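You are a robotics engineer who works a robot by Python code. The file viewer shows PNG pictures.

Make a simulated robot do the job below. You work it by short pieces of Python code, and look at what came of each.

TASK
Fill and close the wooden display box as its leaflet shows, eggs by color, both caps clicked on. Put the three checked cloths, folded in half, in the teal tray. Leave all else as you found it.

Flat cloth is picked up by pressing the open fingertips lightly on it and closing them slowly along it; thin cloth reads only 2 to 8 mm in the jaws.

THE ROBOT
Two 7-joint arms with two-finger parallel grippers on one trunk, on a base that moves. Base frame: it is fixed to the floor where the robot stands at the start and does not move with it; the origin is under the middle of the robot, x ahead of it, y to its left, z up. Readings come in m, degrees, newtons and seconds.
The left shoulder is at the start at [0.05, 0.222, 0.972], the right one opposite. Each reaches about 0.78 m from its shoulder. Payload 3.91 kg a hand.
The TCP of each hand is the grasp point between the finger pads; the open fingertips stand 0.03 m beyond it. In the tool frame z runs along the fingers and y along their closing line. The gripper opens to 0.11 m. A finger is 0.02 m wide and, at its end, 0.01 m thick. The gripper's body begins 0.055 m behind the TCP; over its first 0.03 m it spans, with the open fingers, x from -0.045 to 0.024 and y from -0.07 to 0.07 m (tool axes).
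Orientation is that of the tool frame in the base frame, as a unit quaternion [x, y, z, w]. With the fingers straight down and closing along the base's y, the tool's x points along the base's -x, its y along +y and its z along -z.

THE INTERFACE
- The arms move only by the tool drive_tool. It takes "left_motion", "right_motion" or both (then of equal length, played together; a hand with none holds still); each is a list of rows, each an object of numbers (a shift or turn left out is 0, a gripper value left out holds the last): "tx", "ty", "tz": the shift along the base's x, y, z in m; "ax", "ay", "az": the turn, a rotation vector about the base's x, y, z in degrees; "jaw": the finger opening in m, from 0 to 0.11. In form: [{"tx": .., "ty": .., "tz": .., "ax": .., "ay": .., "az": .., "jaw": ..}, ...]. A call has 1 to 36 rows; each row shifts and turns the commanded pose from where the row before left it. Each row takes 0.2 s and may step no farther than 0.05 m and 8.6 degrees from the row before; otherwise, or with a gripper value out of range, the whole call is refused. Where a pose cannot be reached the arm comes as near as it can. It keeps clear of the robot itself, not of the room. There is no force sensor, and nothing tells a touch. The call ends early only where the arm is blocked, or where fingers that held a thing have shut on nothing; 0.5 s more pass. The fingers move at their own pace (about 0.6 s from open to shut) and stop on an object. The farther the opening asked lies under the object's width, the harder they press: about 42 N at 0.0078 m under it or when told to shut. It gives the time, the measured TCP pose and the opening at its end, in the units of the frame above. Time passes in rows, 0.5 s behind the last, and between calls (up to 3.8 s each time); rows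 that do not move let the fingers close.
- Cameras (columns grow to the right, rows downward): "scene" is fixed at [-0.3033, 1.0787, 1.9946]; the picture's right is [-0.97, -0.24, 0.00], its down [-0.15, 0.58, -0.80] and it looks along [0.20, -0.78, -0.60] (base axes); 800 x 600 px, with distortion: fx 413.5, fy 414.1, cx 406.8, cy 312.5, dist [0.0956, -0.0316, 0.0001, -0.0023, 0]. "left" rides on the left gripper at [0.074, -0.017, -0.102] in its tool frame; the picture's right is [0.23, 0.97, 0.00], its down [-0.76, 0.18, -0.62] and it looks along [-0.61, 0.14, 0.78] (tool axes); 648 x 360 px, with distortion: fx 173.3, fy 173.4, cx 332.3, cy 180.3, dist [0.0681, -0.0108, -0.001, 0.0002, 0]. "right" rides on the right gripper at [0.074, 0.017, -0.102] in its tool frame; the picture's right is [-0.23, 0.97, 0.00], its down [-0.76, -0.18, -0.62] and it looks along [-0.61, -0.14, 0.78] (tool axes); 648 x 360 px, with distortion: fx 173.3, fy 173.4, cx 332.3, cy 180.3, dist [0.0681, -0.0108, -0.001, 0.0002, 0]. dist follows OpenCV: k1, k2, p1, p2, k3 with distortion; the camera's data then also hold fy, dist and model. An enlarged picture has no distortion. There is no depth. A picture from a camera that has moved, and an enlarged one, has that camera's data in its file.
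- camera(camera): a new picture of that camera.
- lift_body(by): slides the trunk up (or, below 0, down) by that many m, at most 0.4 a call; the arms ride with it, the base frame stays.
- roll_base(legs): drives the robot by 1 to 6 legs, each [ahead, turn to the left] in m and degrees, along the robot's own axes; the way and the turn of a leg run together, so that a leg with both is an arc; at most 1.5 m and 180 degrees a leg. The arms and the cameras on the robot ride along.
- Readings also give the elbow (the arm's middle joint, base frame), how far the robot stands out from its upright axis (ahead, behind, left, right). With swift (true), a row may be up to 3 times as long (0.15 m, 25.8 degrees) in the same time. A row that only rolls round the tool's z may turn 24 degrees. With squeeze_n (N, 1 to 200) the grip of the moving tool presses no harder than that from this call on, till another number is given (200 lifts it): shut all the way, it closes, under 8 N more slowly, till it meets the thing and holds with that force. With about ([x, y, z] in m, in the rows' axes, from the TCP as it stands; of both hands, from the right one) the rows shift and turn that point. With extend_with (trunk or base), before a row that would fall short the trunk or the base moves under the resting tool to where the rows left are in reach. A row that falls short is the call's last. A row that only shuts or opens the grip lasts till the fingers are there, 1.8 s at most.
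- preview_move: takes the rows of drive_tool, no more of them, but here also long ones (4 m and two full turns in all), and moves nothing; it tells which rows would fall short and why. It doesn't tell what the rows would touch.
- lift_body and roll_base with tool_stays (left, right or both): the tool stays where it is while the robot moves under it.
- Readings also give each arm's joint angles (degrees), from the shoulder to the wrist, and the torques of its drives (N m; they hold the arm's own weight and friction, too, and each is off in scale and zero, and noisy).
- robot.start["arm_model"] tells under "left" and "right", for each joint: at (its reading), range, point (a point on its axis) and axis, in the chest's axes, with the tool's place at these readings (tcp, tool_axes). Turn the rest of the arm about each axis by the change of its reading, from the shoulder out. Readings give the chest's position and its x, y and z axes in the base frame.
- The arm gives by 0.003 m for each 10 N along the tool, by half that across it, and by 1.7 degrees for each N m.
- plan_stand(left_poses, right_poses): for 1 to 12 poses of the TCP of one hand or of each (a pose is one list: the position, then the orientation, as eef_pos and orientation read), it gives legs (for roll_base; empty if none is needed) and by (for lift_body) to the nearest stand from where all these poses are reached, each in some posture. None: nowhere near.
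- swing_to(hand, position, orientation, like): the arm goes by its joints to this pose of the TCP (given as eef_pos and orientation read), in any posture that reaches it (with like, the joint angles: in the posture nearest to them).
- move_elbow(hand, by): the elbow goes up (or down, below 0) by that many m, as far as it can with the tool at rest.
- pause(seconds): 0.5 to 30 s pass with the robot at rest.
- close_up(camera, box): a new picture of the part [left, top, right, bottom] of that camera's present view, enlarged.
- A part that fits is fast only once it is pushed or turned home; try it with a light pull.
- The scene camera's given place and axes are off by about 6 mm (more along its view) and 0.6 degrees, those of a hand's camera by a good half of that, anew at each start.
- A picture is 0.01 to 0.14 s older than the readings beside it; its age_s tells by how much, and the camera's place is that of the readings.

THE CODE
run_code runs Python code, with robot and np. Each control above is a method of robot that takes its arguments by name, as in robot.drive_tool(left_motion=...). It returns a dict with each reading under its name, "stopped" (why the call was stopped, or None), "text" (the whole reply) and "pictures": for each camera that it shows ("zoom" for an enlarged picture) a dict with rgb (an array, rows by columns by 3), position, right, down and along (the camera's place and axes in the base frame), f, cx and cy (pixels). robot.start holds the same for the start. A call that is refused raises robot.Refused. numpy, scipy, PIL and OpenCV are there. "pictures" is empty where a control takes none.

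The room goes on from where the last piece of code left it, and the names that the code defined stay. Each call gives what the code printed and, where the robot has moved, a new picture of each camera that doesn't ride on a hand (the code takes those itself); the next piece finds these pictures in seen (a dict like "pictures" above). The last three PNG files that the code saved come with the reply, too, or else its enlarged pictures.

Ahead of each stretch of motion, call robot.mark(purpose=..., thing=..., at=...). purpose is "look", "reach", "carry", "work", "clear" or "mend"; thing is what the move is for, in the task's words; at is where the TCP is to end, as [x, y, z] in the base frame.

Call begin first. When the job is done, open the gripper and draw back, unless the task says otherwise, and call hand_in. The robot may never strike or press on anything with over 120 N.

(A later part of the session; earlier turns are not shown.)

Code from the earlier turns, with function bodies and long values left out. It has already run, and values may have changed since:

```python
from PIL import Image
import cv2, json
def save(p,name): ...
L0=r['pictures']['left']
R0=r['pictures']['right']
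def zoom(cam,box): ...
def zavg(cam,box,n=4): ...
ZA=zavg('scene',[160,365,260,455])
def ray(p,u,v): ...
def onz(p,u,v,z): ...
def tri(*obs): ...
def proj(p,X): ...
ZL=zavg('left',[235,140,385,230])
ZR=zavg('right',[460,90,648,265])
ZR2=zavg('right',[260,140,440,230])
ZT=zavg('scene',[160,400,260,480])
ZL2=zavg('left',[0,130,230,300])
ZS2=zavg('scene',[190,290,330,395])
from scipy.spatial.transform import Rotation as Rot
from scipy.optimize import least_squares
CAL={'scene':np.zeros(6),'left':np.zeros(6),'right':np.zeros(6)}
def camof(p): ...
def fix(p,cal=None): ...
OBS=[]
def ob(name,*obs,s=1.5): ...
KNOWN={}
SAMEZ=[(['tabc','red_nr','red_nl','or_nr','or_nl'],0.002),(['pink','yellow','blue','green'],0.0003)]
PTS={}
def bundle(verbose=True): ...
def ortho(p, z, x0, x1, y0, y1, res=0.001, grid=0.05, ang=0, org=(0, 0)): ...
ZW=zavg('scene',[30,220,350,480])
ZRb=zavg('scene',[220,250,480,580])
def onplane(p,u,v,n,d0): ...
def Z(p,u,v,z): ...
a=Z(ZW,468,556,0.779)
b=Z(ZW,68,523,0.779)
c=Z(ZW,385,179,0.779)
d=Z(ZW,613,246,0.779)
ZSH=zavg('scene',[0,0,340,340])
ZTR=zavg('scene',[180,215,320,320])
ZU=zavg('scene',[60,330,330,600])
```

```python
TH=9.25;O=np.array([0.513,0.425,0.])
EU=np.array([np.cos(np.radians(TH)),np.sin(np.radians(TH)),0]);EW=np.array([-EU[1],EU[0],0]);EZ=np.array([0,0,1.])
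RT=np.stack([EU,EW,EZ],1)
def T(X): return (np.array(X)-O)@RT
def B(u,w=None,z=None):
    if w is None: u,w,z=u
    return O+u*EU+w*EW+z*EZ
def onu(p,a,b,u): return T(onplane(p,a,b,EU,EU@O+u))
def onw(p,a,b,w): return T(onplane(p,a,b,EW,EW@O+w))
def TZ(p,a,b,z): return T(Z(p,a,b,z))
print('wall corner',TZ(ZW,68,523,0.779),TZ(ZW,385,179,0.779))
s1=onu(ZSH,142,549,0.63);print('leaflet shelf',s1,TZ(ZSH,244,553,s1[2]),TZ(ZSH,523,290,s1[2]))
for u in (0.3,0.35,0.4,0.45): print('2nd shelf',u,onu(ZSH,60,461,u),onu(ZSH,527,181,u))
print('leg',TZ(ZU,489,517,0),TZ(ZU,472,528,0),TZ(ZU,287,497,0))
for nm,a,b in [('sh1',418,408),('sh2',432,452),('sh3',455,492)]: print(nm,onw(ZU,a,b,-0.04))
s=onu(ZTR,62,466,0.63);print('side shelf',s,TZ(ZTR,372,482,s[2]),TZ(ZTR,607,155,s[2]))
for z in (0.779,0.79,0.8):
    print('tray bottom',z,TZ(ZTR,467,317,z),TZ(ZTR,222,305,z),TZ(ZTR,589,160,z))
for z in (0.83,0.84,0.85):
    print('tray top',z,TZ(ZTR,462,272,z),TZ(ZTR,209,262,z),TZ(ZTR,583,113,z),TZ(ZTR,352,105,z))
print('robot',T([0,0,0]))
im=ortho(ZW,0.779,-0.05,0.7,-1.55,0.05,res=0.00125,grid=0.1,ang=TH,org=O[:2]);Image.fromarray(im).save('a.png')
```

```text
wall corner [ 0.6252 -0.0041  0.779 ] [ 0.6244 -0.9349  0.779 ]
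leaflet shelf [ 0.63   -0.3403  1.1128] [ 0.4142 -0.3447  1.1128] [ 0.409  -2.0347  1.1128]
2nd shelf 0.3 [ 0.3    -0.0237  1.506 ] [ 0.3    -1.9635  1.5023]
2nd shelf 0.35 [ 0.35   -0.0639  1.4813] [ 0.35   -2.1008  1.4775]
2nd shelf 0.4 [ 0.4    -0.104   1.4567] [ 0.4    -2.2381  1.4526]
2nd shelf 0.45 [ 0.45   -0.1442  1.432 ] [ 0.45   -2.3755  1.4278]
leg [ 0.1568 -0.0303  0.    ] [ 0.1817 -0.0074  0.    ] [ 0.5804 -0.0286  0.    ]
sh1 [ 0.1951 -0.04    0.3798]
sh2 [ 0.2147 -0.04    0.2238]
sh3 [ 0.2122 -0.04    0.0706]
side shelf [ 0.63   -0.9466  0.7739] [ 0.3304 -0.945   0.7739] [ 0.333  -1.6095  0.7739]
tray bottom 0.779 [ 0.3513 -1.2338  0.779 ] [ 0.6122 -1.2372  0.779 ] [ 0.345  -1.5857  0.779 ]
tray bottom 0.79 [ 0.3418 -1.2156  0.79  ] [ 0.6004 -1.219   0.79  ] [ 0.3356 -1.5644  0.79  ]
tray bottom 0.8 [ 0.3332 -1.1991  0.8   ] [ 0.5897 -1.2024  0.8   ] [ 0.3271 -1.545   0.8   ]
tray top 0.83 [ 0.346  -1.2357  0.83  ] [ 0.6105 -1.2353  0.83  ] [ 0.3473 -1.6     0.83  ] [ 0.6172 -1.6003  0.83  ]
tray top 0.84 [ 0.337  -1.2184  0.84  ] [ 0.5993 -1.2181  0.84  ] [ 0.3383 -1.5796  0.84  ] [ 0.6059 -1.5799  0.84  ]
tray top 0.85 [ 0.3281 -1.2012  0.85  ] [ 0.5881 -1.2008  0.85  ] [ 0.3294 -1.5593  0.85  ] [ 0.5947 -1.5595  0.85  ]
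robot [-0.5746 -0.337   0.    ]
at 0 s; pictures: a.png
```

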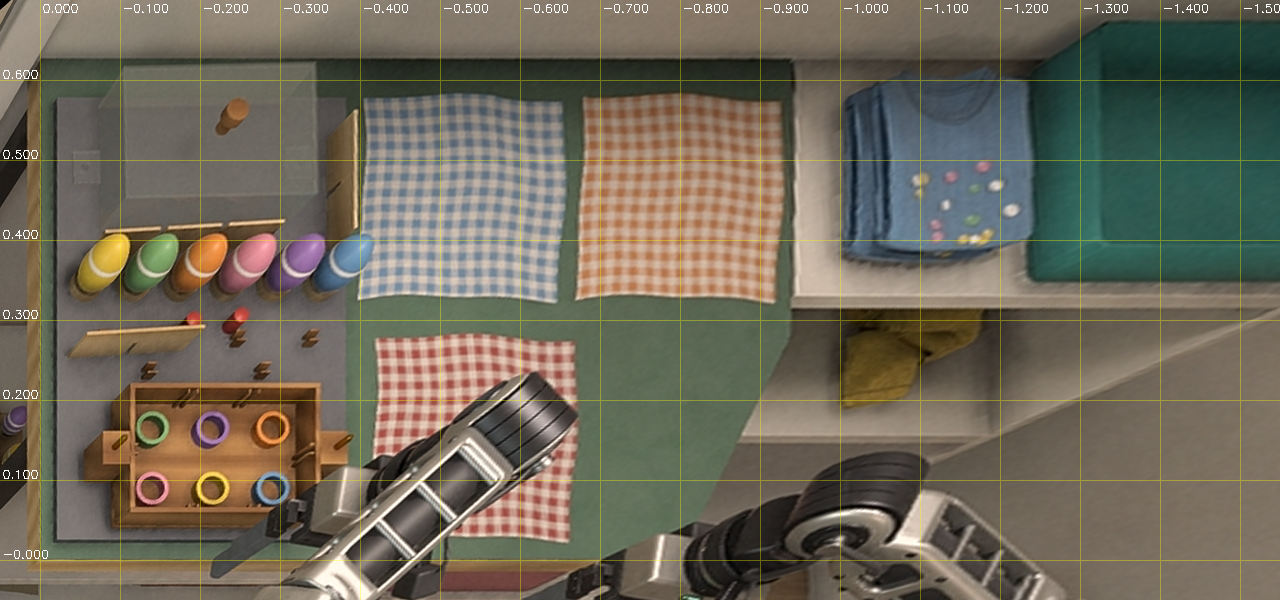

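```python
ZL3=zavg('left',[120,90,370,170]);ZL3['cam']='left'; save(ZL3,'a.png')
AM=robot.start['arm_model']
def fk(hand,q,full=False):
    m=AM[hand];R=np.eye(3);t=np.zeros(3);pts=[]
    for i in range(7):
        p=np.array(m['point'][i]);a=np.array(m['axis'][i]);a=a/np.linalg.norm(a)
        pts.append(R@p+t)
        Ri=Rot.from_rotvec(a*np.radians(q[i]-m['at'][i])).as_matrix()
        t=t+R@(p-Ri@p);R=R@Ri
    P=R@np.array(m['tcp'])+t;Q=R@np.array(m['tool_axes']).T
    return (P,Q,pts) if full else (P,Q)
print(fk('left',AM['left']['at']))
for h in ('left','right'):
    print(h,[np.linalg.norm(np.array(AM[h]['point'][a])-AM[h]['point'][b]) for a,b in ((1,3),(3,5),(1,5))])
r=robot.preview_move(left_motion=[{'tx':0.1,'az':90}]);print(r['text']);print(r.keys())
r=robot.preview_move(left_motion=[{'tx':0.1,'az':-90}]);print(r['text'])
r=robot.preview_move(left_motion=[{'tx':0.3}]);print(r['text'])
```

```text
(array([0.3989, 0.2892, 0.0355]), array([[-1.    , -0.0011, -0.0002],
       [-0.0011,  1.    ,  0.0007],
       [ 0.0002,  0.0007, -1.    ]]))
left [np.float64(0.2982935802192196), np.float64(0.2886602327997398), np.float64(0.4207814991180102)]
right [np.float64(0.29825903171572193), np.float64(0.288635427485955), np.float64(0.4484593181103499)]
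every row is in reach
dict_keys(['stopped', 'text', 'every row is in reach', 'pictures'])
left hand would fall short: row 1 (row 1: joint 6, 7 at its end (1 is at the shoulder); short by 0.064 m and 57.0 degrees; another posture of the arm reaches the last pose; with extend_with the robot looks for a place from which the rows are in reach)
left hand would fall short: row 1 (row 1: joint 6, 7 at its end (1 is at the shoulder); short by 0.119 m and 0.0 degrees; no clear posture reaches the last pose from here; it does with the base 0.2 m ahead and 0.0 to the left; with extend_with the robot looks for a place from which the rows are in reach)
at 0 s; pictures: scene, a.png
```

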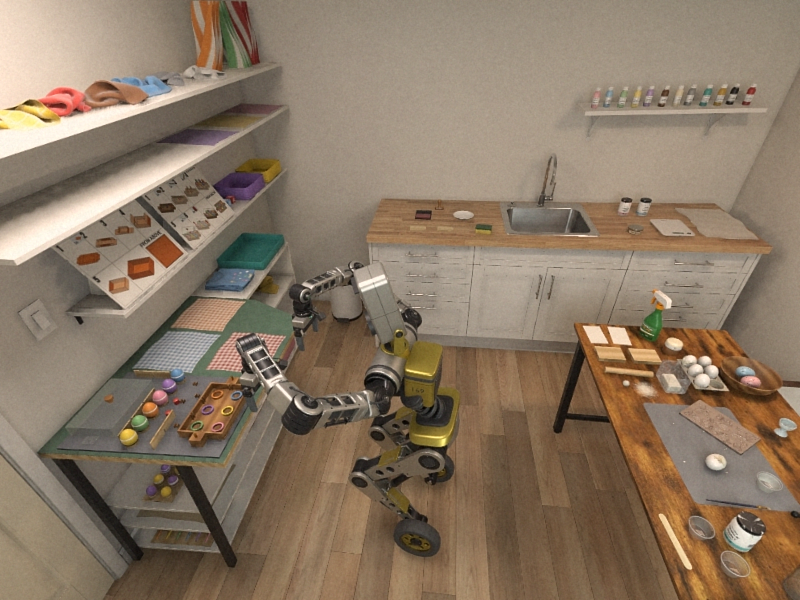

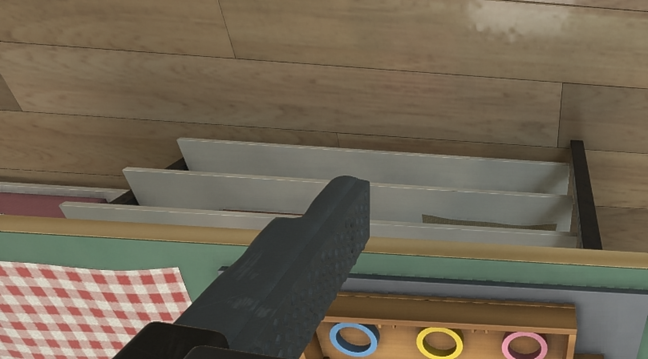

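```python
def TT(*obs):
    x,r=tri(*[(fix(p),a,b) for p,a,b in obs]);return T(x),np.round(np.array(r)*1e3,1)
print(TT((ZL3,59,205),(ZR2,65,181)),TT((ZL3,122,170),(ZR2,87,122)),TT((ZL3,176,140),(ZR2,107,70)))
def toolR(yaw=0,lean=0,side=0):
    # yaw about z from the table-aligned default (camera toward the robot); lean: fingers tip toward +u; side: fingers tip toward +w
    R0=np.diag([-1.,1,-1])
    return RT@Rot.from_euler('y',-lean,degrees=True).as_matrix()@Rot.from_euler('x',side,degrees=True).as_matrix()@Rot.from_euler('z',yaw,degrees=True).as_matrix()@R0
def ik_all(hand,P,R,n=72):
    # P,R in chest frame; sweep the elbow's swivel
    m=AM[hand];sols=[]
    S=np.array(m['point'][1]);W=P-0.19*R[:,2]
    d=np.linalg.norm(W-S)
    if d>0.586: return sols,d
    lo=np.array([r[0] for r in m['range']]);hi=np.array([r[1] for r in m['range']])
    return None,d
def ik(hand,P,R,q0,wq=0.002):
    m=AM[hand];lo=np.array([r[0] for r in m['range']])+1;hi=np.array([r[1] for r in m['range']])-1
    q0=np.clip(q0,lo+.1,hi-.1)
    def f(q):
        p,Q=fk(hand,q);return np.r_[(p-P)*1000,Rot.from_matrix(Q@R.T).as_rotvec()*300,(q-q0)*wq]
    s=least_squares(f,q0,bounds=(lo,hi),max_nfev=60)
    r=f(s.x);return s.x,np.linalg.norm(r[:3]),np.degrees(np.linalg.norm(r[3:6])/300)
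def chestframe(stand):
    u,w,hd,z=stand;Rc=RT@Rot.from_euler('z',hd,degrees=True).as_matrix();return B(u,w,z),Rc
def test(hand,stand,poses,q0=None):
    C,Rc=chestframe(stand);q=np.array(AM[hand]['at']) if q0 is None else q0
    for nm,p,R in poses:
        q,e,a=ik(hand,Rc.T@(B(p)-C),Rc.T@R,q,wq=0.02)
        el=T(C+Rc@fk(hand,q,True)[2][3])
        print('%-10s'%nm,q.round(0),'err %.1f %.1f'%(e,a),'elbow',el.round(2))
poses=[('over',(0.2,-0.2,0.98),toolR(0)),('long',(0.39,-0.19,0.835),toolR(90)),('long in',(0.115,-0.2,0.835),toolR(90)),('near',(0.265,-0.115,0.835),toolR(90)),('near in',(0.115,-0.163,0.835),toolR(0)),
('far',(0.48,-0.365,0.835),toolR(0,30)),('far in',(0.115,-0.237,0.835),toolR(0,30)),('egg1',(0.345,-0.06,0.84),toolR(90)),('egg6',(0.345,-0.36,0.84),toolR(90)),('egg in',(0.078,-0.125,0.85),toolR(45)),('egg in',(0.078,-0.275,0.85),toolR(45)),
('lid',(0.495,-0.2,0.87),toolR(0,25)),('lid in',(0.115,-0.2,0.91),toolR(0,25)),('cap',(0.285,-0.2,0.82),toolR(90)),('cap in',(0.115,-0.06,0.86),toolR(90)),('cap in',(0.115,-0.34,0.86),toolR(90))]
test('left',(-0.18,-0.40,0,1.1),poses)
```

```text
(array([ 0.1862, -0.8921,  0.3907]), array([2.3, 2.3])) (array([ 0.1865, -0.8925,  0.2425]), array([2.1, 2.1])) (array([ 0.1866, -0.8914,  0.0773]), array([1.5, 1.5]))
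over       [ 134.   46. -129.  118.  -65.   74. -123.] err 0.0 0.0 elbow [0.03 0.03 1.24]
long       [ 103.   20. -136.   61.  -55.   62.  -63.] err 0.0 0.0 elbow [ 0.15 -0.09  1.15]
long in    [ 118.   48. -141.  136.  -98.   57.   -8.] err 0.0 0.0 elbow [0.06 0.03 1.18]
near       [ 111.   50. -134.  100.  -80.   61.  -48.] err 0.0 0.0 elbow [0.06 0.04 1.16]
near in    [ 120.   58. -143.  136.  -99.   61. -107.] err 0.0 0.0 elbow [0.02 0.07 1.17]
far        [  92.   -2. -124.   45.  -89.   48. -125.] err 0.0 0.0 elbow [ 0.17 -0.2   1.1 ]
far in     [  94.   41. -127.  143. -144.   79.  -66.] err 30.2 2.1 elbow [0.1  0.01 1.1 ]
egg1       [  88.   49. -100.   73.  -88.   78.  -66.] err 0.0 0.0 elbow [0.08 0.03 1.09]
egg6       [ 87.  11. -99.  66. -89.  80. -35.] err 0.0 0.0 elbow [ 0.17 -0.14  1.08]
egg in     [  87.   83. -103.  143. -104.   81.  -73.] err 0.8 0.1 elbow [-0.07  0.11  1.09]
egg in     [  83.   43.  -99.  140. -104.   85.  -37.] err 0.0 0.0 elbow [0.1  0.01 1.07]
lid        [  86.   22.  -95.   50. -101.   61. -148.] err 0.0 0.0 elbow [ 0.15 -0.08  1.08]
lid in     [  86.   61.  -90.  143. -114.   87.  -98.] err 42.9 4.7 elbow [0.03 0.07 1.09]
cap        [  75.   43.  -86.   95. -102.   85.  -38.] err 0.0 0.0 elbow [0.09 0.01 1.04]
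cap in     [ 74.  89. -86. 132. -98.  82. -47.] err 0.0 0.0 elbow [-0.11  0.12  1.09]
cap in     [  76.   29.  -88.  127. -102.   93.    7.] err 0.0 0.0 elbow [ 0.13 -0.05  1.04]
at 0 s; pictures: none, as the robot has not moved
```

```python
poses=[('over',(0.2,-0.2,0.98),toolR(30)),('long',(0.39,-0.19,0.835),toolR(90)),('long in',(0.115,-0.2,0.835),toolR(90)),('near',(0.265,-0.115,0.835),toolR(90)),('near in',(0.115,-0.163,0.835),toolR(0)),
('far',(0.47,-0.365,0.835),toolR(0,22)),('far in',(0.105,-0.237,0.835),toolR(0,22)),('egg1',(0.345,-0.06,0.84),toolR(90)),('egg6',(0.345,-0.36,0.84),toolR(90)),('egg in',(0.078,-0.125,0.85),toolR(45)),('egg in',(0.078,-0.275,0.85),toolR(45)),
('lid',(0.495,-0.2,0.87),toolR(0,25)),('lid up',(0.495,-0.2,0.96),toolR(0,25)),('lid in',(0.115,-0.2,0.91),toolR(0,25)),('cap',(0.285,-0.2,0.82),toolR(90)),('cap in',(0.115,-0.06,0.86),toolR(90)),('cap in',(0.115,-0.34,0.86),toolR(90))]
test('left',(-0.16,-0.60,0,1.08),poses)
def legs_end(p,legs):
    x,y,h=p
    for a,t in legs:
        t=np.radians(t);hh=np.radians(h)
        c=a*np.sinc(t/2/np.pi)
        x+=c*np.cos(hh+t/2);y+=c*np.sin(hh+t/2);h+=np.degrees(t)
    return np.array([x,y,h])
def two_arcs(p,goal):
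    s=least_squares(lambda v:(legs_end(p,[(v[0],v[1]),(v[0],v[2])])-goal)*[1,1,0.01],[0.2,0,0])
    v=s.x;return [[round(float(v[0]),4),round(float(v[1]),2)],[round(float(v[0]),4),round(float(v[2]),2)]]
g=B(-0.16,-0.60,0);print(g,two_arcs((0,0,0),[g[0],g[1],TH]))
```

```text
over       [ 147.   80. -136.  110.  -78.   98. -123.] err 0.0 0.0 elbow [-0.06 -0.09  1.13]
long       [ 102.   43. -130.   56.  -63.   70.  -85.] err 0.0 0.0 elbow [ 0.12 -0.19  1.12]
long in    [ 105.  101. -115.  128.  -99.   83.  -62.] err 0.0 0.0 elbow [-0.15 -0.08  1.06]
near       [  99.   75. -112.   84.  -86.   77.  -82.] err 0.0 0.0 elbow [-0.02 -0.09  1.09]
near in    [  97.  103. -107.  123.  -97.   82. -160.] err 0.0 0.0 elbow [-0.16 -0.08  1.07]
far        [  87.   33.  -99.   66. -101.   61. -143.] err 0.0 0.0 elbow [ 0.15 -0.23  1.06]
far in     [  77.  111. -100.  143. -118.   56. -141.] err 8.8 0.9 elbow [-0.2  -0.09  1.1 ]
egg1       [  83.   57.  -88.   44.  -90.   84. -102.] err 0.0 0.0 elbow [ 0.07 -0.14  1.06]
egg6       [ 83.  44. -89.  85. -95.  86. -49.] err 0.0 0.0 elbow [ 0.12 -0.19  1.05]
egg in     [  81.  112.  -92.  122.  -93.   79. -125.] err 0.0 0.0 elbow [-0.2  -0.1   1.09]
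egg in     [ 79.  97. -91. 143. -98.  82. -89.] err 4.3 0.5 elbow [-0.13 -0.08  1.08]
lid        [  89.   43.  -97.   50.  -90.   58. -171.] err 5.1 1.0 elbow [ 0.12 -0.19  1.07]
lid up     [  98.   43.  -95.   50.  -90.   68. -171.] err 6.9 1.3 elbow [ 0.12 -0.19  1.11]
lid in     [  96.  120.  -93.  142. -100.   70. -156.] err 0.0 0.0 elbow [-0.24 -0.11  1.07]
cap        [ 86.  68. -98.  91. -92.  78. -67.] err 0.0 0.0 elbow [ 0.02 -0.11  1.07]
cap in     [ 87. 106. -94. 104. -91.  84. -91.] err 0.0 0.0 elbow [-0.17 -0.09  1.08]
cap in     [ 86.  78. -94. 142. -97.  86. -26.] err 0.0 0.0 elbow [-0.03 -0.09  1.07]
[ 0.4515 -0.1929  0.    ] [[0.2556, -50.86], [0.2556, 60.11]]
at 0 s; pictures: none, as the robot has not moved
```

```python
def toolR2(yaw,lean=0):
    # lean about the closing axis, after the yaw (fingers tip away from the camera's side when > 0)
    return RT@Rot.from_euler('z',yaw,degrees=True).as_matrix()@Rot.from_euler('y',-lean,degrees=True).as_matrix()@np.diag([-1.,1,-1])
poses=[('over',(0.2,-0.2,0.98),toolR(30)),('long',(0.39,-0.19,0.835),toolR(90)),('long in',(0.115,-0.2,0.835),toolR(90)),('near',(0.265,-0.115,0.835),toolR(90)),('near in',(0.115,-0.163,0.835),toolR(0)),
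('far',(0.47,-0.365,0.835),toolR(0,22)),('far in',(0.105,-0.237,0.835),toolR(0,22)),('egg1',(0.345,-0.06,0.84),toolR(90)),('egg6',(0.345,-0.36,0.84),toolR(90)),('egg in',(0.078,-0.125,0.85),toolR(45)),('egg in',(0.078,-0.275,0.85),toolR(45)),
('lid',(0.495,-0.2,0.87),toolR2(15,22)),('lid up',(0.495,-0.2,0.96),toolR2(15,22)),('lid in',(0.115,-0.2,0.91),toolR2(15,22)),('cap',(0.285,-0.2,0.82),toolR(90)),('cap in',(0.115,-0.06,0.86),toolR(90)),('cap in',(0.115,-0.34,0.86),toolR(90))]
test('left',(-0.18,-0.56,0,1.14),poses)
print()
test('left',(-0.19,-0.52,0,1.15),poses)
```

```text
over       [ 139.   72. -141.  112.  -79.   81. -117.] err 0.0 0.0 elbow [-0.05 -0.06  1.21]
long       [  93.   34. -131.   47.  -59.   64.  -85.] err 0.0 0.0 elbow [ 0.13 -0.18  1.14]
long in    [ 100.   88. -126.  126. -105.   69.  -49.] err 0.0 0.0 elbow [-0.1  -0.04  1.13]
near       [  94.   67. -118.   82.  -85.   66.  -76.] err 0.0 0.0 elbow [ 0.   -0.07  1.14]
near in    [  93.   92. -117.  121. -103.   69. -148.] err 0.0 0.0 elbow [-0.12 -0.04  1.13]
far        [  82.   22. -104.   51.  -98.   54. -144.] err 0.0 0.0 elbow [ 0.15 -0.25  1.1 ]
far in     [  75.   95. -112.  141. -142.   55. -117.] err 0.0 0.0 elbow [-0.14 -0.04  1.13]
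egg1       [ 75.  50. -85.  42. -91.  78. -99.] err 0.0 0.0 elbow [ 0.07 -0.12  1.09]
egg6       [  76.   34.  -88.   75. -100.   81.  -48.] err 0.0 0.0 elbow [ 0.12 -0.19  1.08]
egg in     [  69.  103.  -94.  123. -100.   67. -113.] err 0.0 0.0 elbow [-0.17 -0.04  1.15]
egg in     [  69.   83.  -94.  140. -112.   76.  -75.] err 0.0 0.0 elbow [-0.08 -0.04  1.12]
lid        [  79.   26.  -86.   30. -102.   61. -159.] err 0.1 0.0 elbow [ 0.14 -0.22  1.09]
lid up     [  88.   30.  -85.   36. -102.   70. -157.] err 0.0 0.0 elbow [ 0.14 -0.21  1.13]
lid in     [  80.  102.  -96.  143. -121.   68. -118.] err 3.5 0.3 elbow [-0.17 -0.04  1.15]
cap        [ 73.  60. -91.  86. -97.  74. -63.] err 0.0 0.0 elbow [ 0.03 -0.09  1.09]
cap in     [ 73.  99. -92. 107. -93.  70. -82.] err 0.0 0.0 elbow [-0.16 -0.04  1.15]
cap in     [  71.   65.  -92.  135. -109.   83.  -19.] err 0.0 0.0 elbow [ 0.01 -0.08  1.09]

over       [ 135.   64. -141.  114.  -76.   75. -110.] err 0.0 0.0 elbow [-0.03 -0.04  1.24]
long       [  92.   29. -131.   46.  -58.   63.  -81.] err 0.0 0.0 elbow [ 0.13 -0.17  1.14]
long in    [ 102.   78. -131.  126. -107.   65.  -39.] err 0.0 0.0 elbow [-0.06 -0.01  1.15]
near       [  95.   62. -121.   84.  -84.   63.  -70.] err 0.0 0.0 elbow [ 0.02 -0.04  1.15]
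near in    [  97.   84. -125.  123. -105.   67. -138.] err 0.0 0.0 elbow [-0.09 -0.    1.14]
far        [  82.   13. -107.   42.  -94.   52. -144.] err 0.0 0.0 elbow [ 0.15 -0.25  1.1 ]
far in     [  74.   83. -113.  142. -147.   61. -105.] err 0.0 0.0 elbow [-0.09 -0.    1.13]
egg1       [ 73.  48. -84.  47. -94.  78. -92.] err 0.0 0.0 elbow [ 0.06 -0.09  1.09]
egg6       [  74.   27.  -87.   70. -102.   82.  -47.] err 0.0 0.0 elbow [ 0.12 -0.18  1.08]
egg in     [  67.   97.  -94.  127. -104.   67. -103.] err 0.0 0.0 elbow [-0.16  0.    1.16]
egg in     [  66.   72.  -93.  138. -115.   79.  -66.] err 0.0 0.0 elbow [-0.04 -0.02  1.11]
lid        [  78.   20.  -84.   24. -104.   60. -158.] err 0.1 0.0 elbow [ 0.14 -0.22  1.09]
lid up     [  87.   25.  -84.   34. -105.   70. -154.] err 0.0 0.0 elbow [ 0.14 -0.19  1.14]
lid in     [  74.   91.  -92.  143. -125.   72. -106.] err 9.4 0.9 elbow [-0.13  0.    1.15]
cap        [  68.   54.  -85.   85. -102.   76.  -58.] err 0.0 0.0 elbow [ 0.04 -0.07  1.08]
cap in     [ 67.  95. -88. 112. -96.  69. -73.] err 0.0 0.0 elbow [-0.15  0.    1.15]
cap in     [  67.   55.  -88.  132. -111.   86.  -13.] err 0.0 0.0 elbow [ 0.03 -0.06  1.08]
at 0 s; pictures: none, as the robot has not moved
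```

```python
ST={}
def upd(r,show=True):
    for k,v in r.items():
        if k not in ('pictures','text'): ST[k]=v
    if show:
        print('stopped:',r.get('stopped'))
        for h in ('left','right'):
            if h+'_eef_pos' in r: print(h,'T',T(r[h+'_eef_pos']),'gap',r[h+'_finger_gap'],'q',np.round(r[h+'_joint angles'],0),'elbow',T(r[h+'_elbow']).round(2))
        if 'chest position' in r: print('chest',T(r['chest position']),'xyh',r['robot x, y, heading'])
    return r
g=B(-0.18,-0.56,0);legs=two_arcs((0,0,0),[g[0],g[1],TH]);print(legs)
robot.mark(purpose='reach',thing='long divider of the display box',at=list(B(0.39,-0.19,0.835)))
r=upd(robot.lift_body(by=0.168));print(r['text'])
r=upd(robot.roll_base(legs=legs));print(r['text'])
```

```text
[[0.2341, -45.03], [0.2341, 54.28]]
stopped: None
left T [-0.1344 -0.1156  1.1747] gap 0.1099 q [ 149.   51. -127.   96.  -55.  100. -143.] elbow [-0.34  0.08  1.3 ]
right T [-0.1825 -0.4344  1.1521] gap 0.1099 q [ 122.   18.  -92.   88.  -60.   98. -108.] elbow [-0.33 -0.68  1.29]
chest [-0.5746 -0.337   1.1398] xyh [-0.0026, -0.003, 0.2]
clock: 2.6
left_eef_pos: [0.3989, 0.2893, 1.1747]
left_orientation: [-0.001, 1.0, 0.0, -0.001]
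left_finger_gap: 0.1099
left_joint angles: [149.1, 51.1, -126.6, 96.3, -55.3, 99.8, -143.4]
left_joint torques: [8.1, -5.86, 5.51, -3.7, -0.02, 0.22, 0.0]
left_elbow: [0.163, 0.444, 1.305]
right_eef_pos: [0.4027, -0.0331, 1.1521]
right_orientation: [0.001, 1.0, 0.0, 0.0]
right_finger_gap: 0.1099
right_joint angles: [121.7, 18.3, -92.5, 88.2, -60.0, 98.2, -108.4]
right_joint torques: [11.6, 1.31, 5.49, -2.6, 0.12, 0.11, -0.05]
right_elbow: [0.296, -0.297, 1.291]
trunk travel left (down, up): [-0.382, 0.1]
robot x, y, heading: [-0.0026, -0.003, 0.2]
stands out: [0.45, 0.29, 0.52, 0.36]
chest position: [0.0, 0.0, 1.1398]
chest axes: [[1.0, 0.0, 0.0], [0.0, 1.0, 0.0], [0.0, 0.0, 1.0]]
stopped: None
left T [ 0.2176 -0.2651  1.1756] gap 0.1099 q [ 149.   51. -126.   96.  -55.  100. -143.] elbow [-0.02 -0.11  1.3 ]
right T [ 0.2248 -0.5872  1.1535] gap 0.1099 q [ 122.   18.  -92.   88.  -60.   98. -108.] elbow [ 0.12 -0.85  1.29]
chest [-0.178  -0.5585  1.1398] xyh [0.424, -0.1547, 9.6]
clock: 7.6
left_eef_pos: [0.7704, 0.1983, 1.1756]
left_orientation: [-0.086, 0.996, 0.0, 0.0]
left_finger_gap: 0.1099
left_joint angles: [149.0, 51.1, -126.3, 96.3, -55.4, 100.0, -143.3]
left_joint torques: [7.48, -6.09, 5.01, -3.16, -0.09, 0.08, 0.14]
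left_elbow: [0.512, 0.311, 1.304]
right_eef_pos: [0.8293, -0.1184, 1.1535]
right_orientation: [-0.085, 0.996, 0.0, 0.0]
right_finger_gap: 0.1099
right_joint angles: [121.8, 18.2, -92.3, 88.1, -59.9, 98.4, -108.4]
right_joint torques: [11.55, 2.37, 5.12, -2.57, 0.02, 0.02, -0.03]
right_elbow: [0.77, -0.396, 1.291]
trunk travel left (down, up): [-0.382, 0.101]
robot x, y, heading: [0.424, -0.1547, 9.6]
stands out: [0.45, 0.29, 0.52, 0.36]
chest position: [0.4271, -0.1548, 1.1398]
chest axes: [[0.9853, 0.1711, 0.0001], [-0.1711, 0.9853, 0.0002], [-0.0001, -0.0002, 1.0]]
at 8 s; pictures: scene
```

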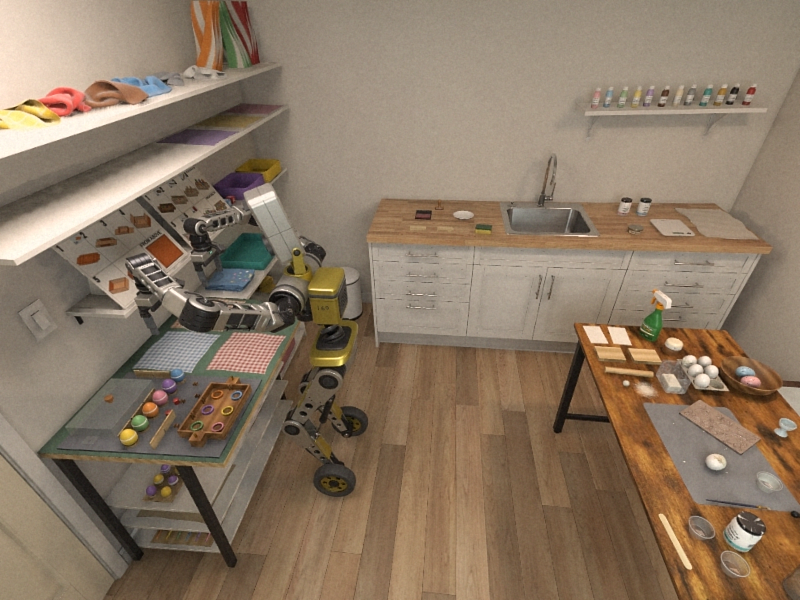

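```python
def shot(cam):
    p=robot.camera(camera=cam)['pictures'][cam];p['cam']=cam;return p
_z=zavg
def zavg(cam,box,n=3):
    z=_z(cam,box,n);z['cam']=cam;return z
L1=shot('left');R1=shot('right')
im=np.vstack([L1['rgb'],R1['rgb']]);Image.fromarray(cv2.resize(im,None,fx=1.6,fy=1.6,interpolation=cv2.INTER_CUBIC)).save('a.png')
ZA1=zavg('scene',[165,365,265,455]); save(ZA1,'b.png')
```

```text
at 8 s; pictures: a.png, b.png
```

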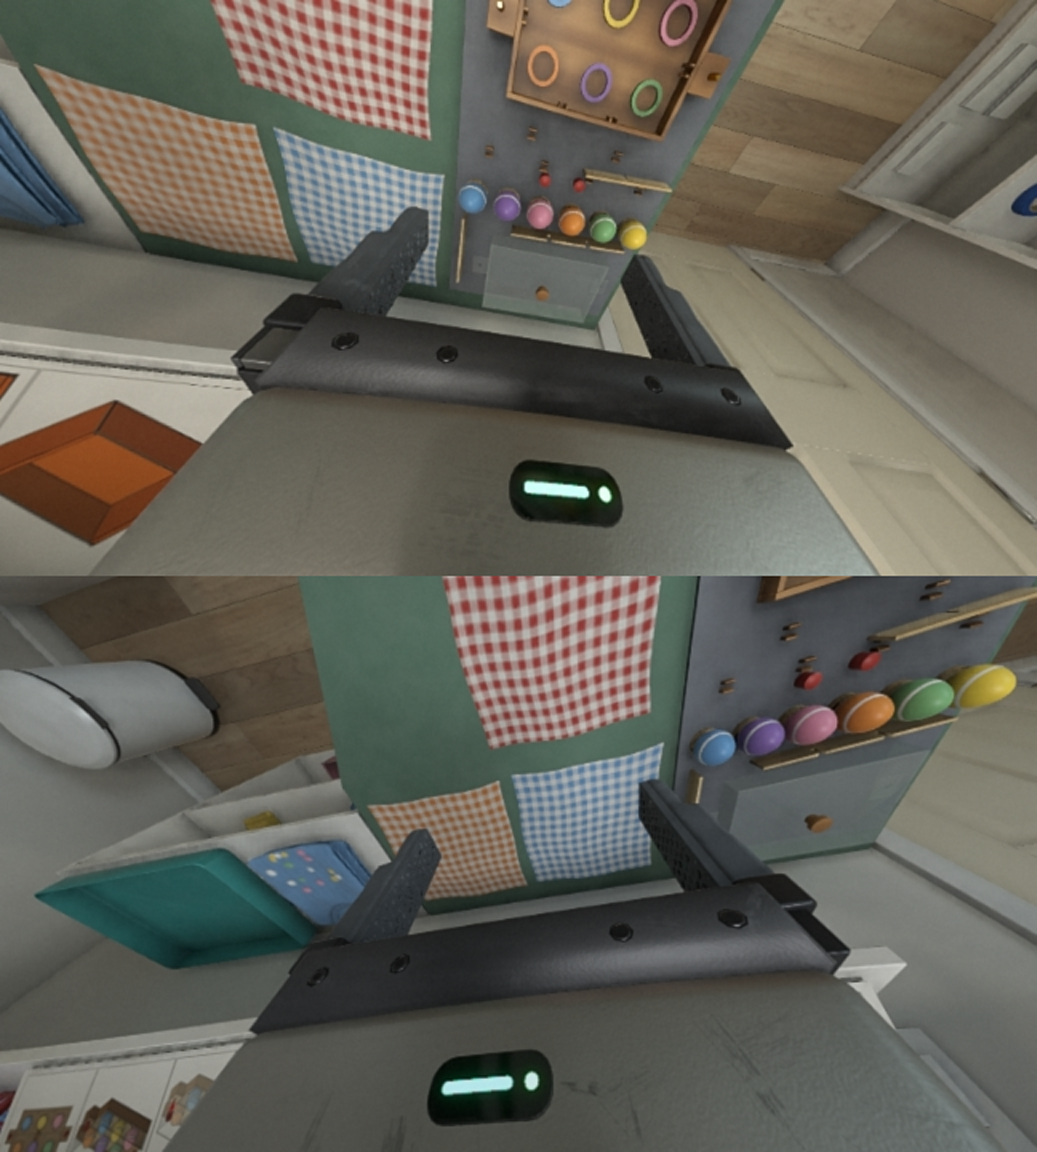

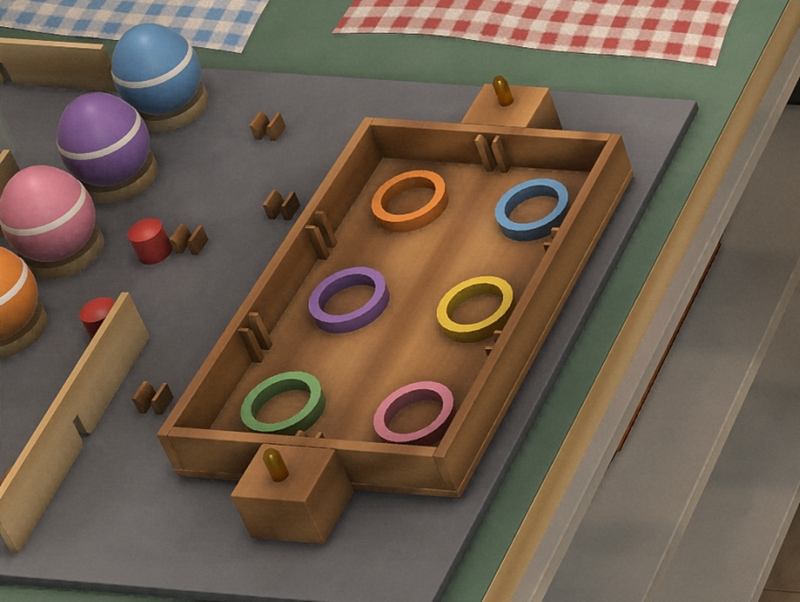

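```python
def big(p,name,k=2):
    Image.fromarray(cv2.resize(p['rgb'],None,fx=k,fy=k,interpolation=cv2.INTER_CUBIC)).save(name)
L1a=zavg('left',[300,0,465,92]);big(L1a,'a.png')
L1b=zavg('left',[280,85,430,170]);big(L1b,'b.png')
L1c=zavg('left',[270,130,410,210]);big(L1c,'c.png')
for z in (L1a,L1b,L1c): print(z['f'],z['cx'],z['cy'])
```

```text
709.0 129.7 699.4
748.4 229.3 402.4
782.1 290.3 225.4
at 8 s; pictures: a.png, b.png, c.png
```

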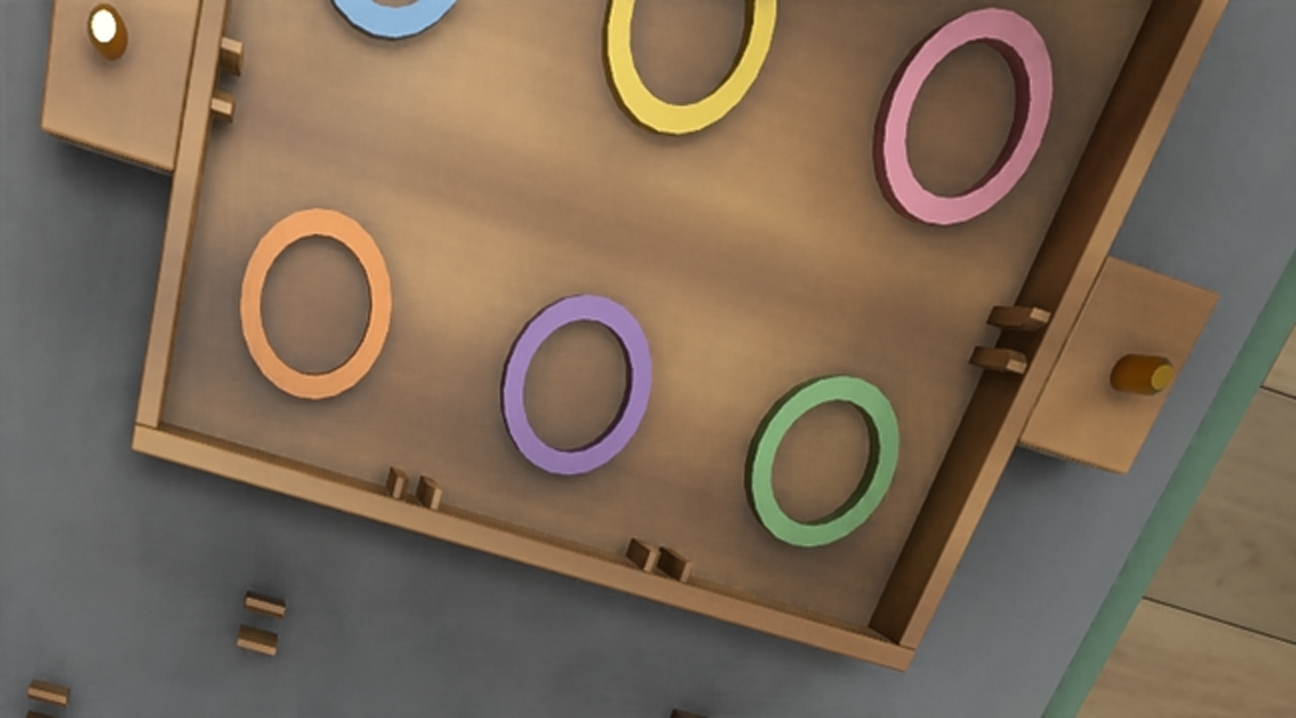

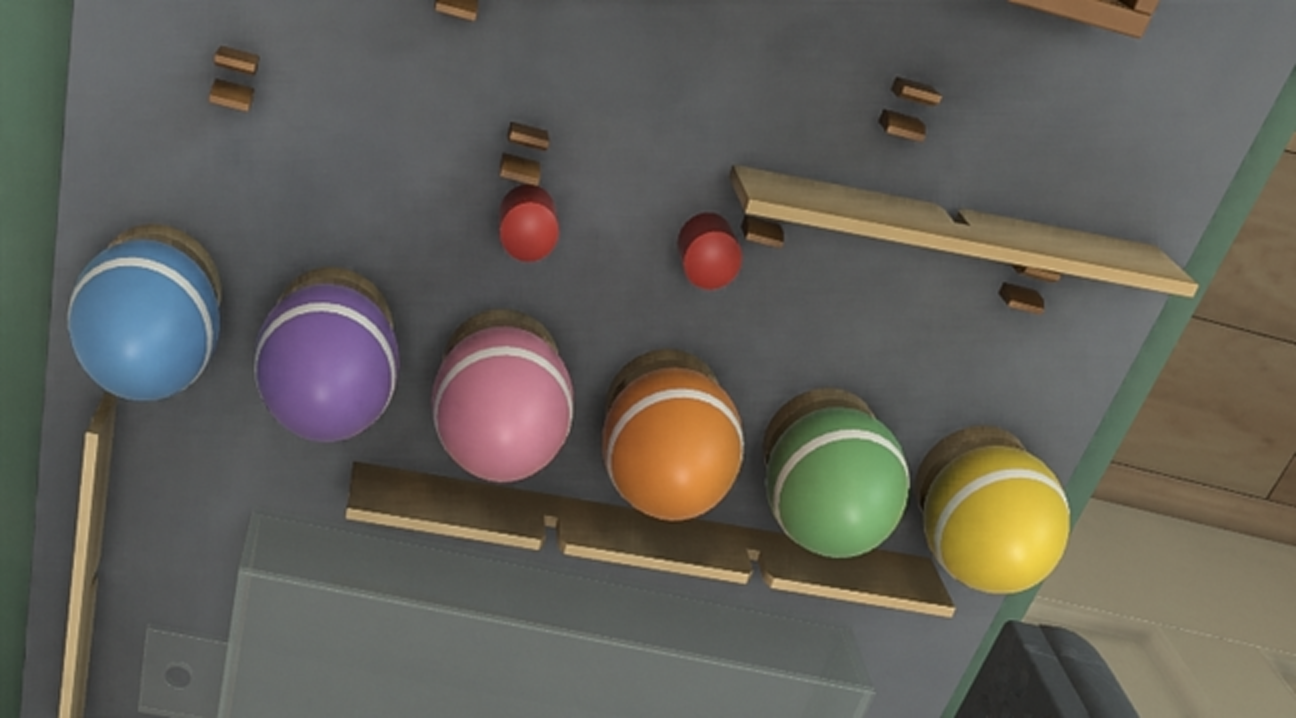

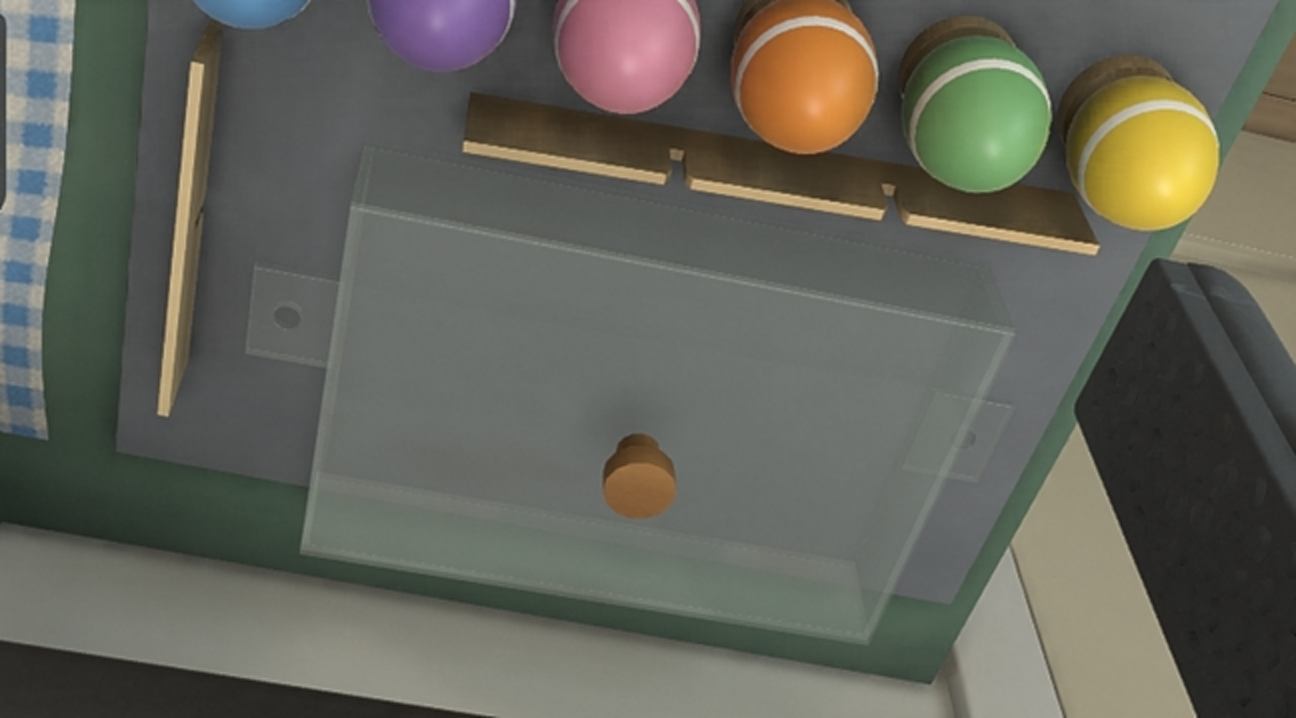

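```python
R1a=zavg('right',[425,0,648,130]);big(R1a,'a.png')
R1b=zavg('right',[420,90,610,190]);big(R1b,'b.png')
R1c=zavg('right',[490,190,610,270]);big(R1c,'c.png')
for z in (R1a,R1b,R1c): print(z['f'],z['cx'],z['cy'])
```

```text
504.3 -217.0 490.2
642.7 -303.0 323.7
820.7 -628.9 -43.5
at 8 s; pictures: a.png, b.png, c.png
```

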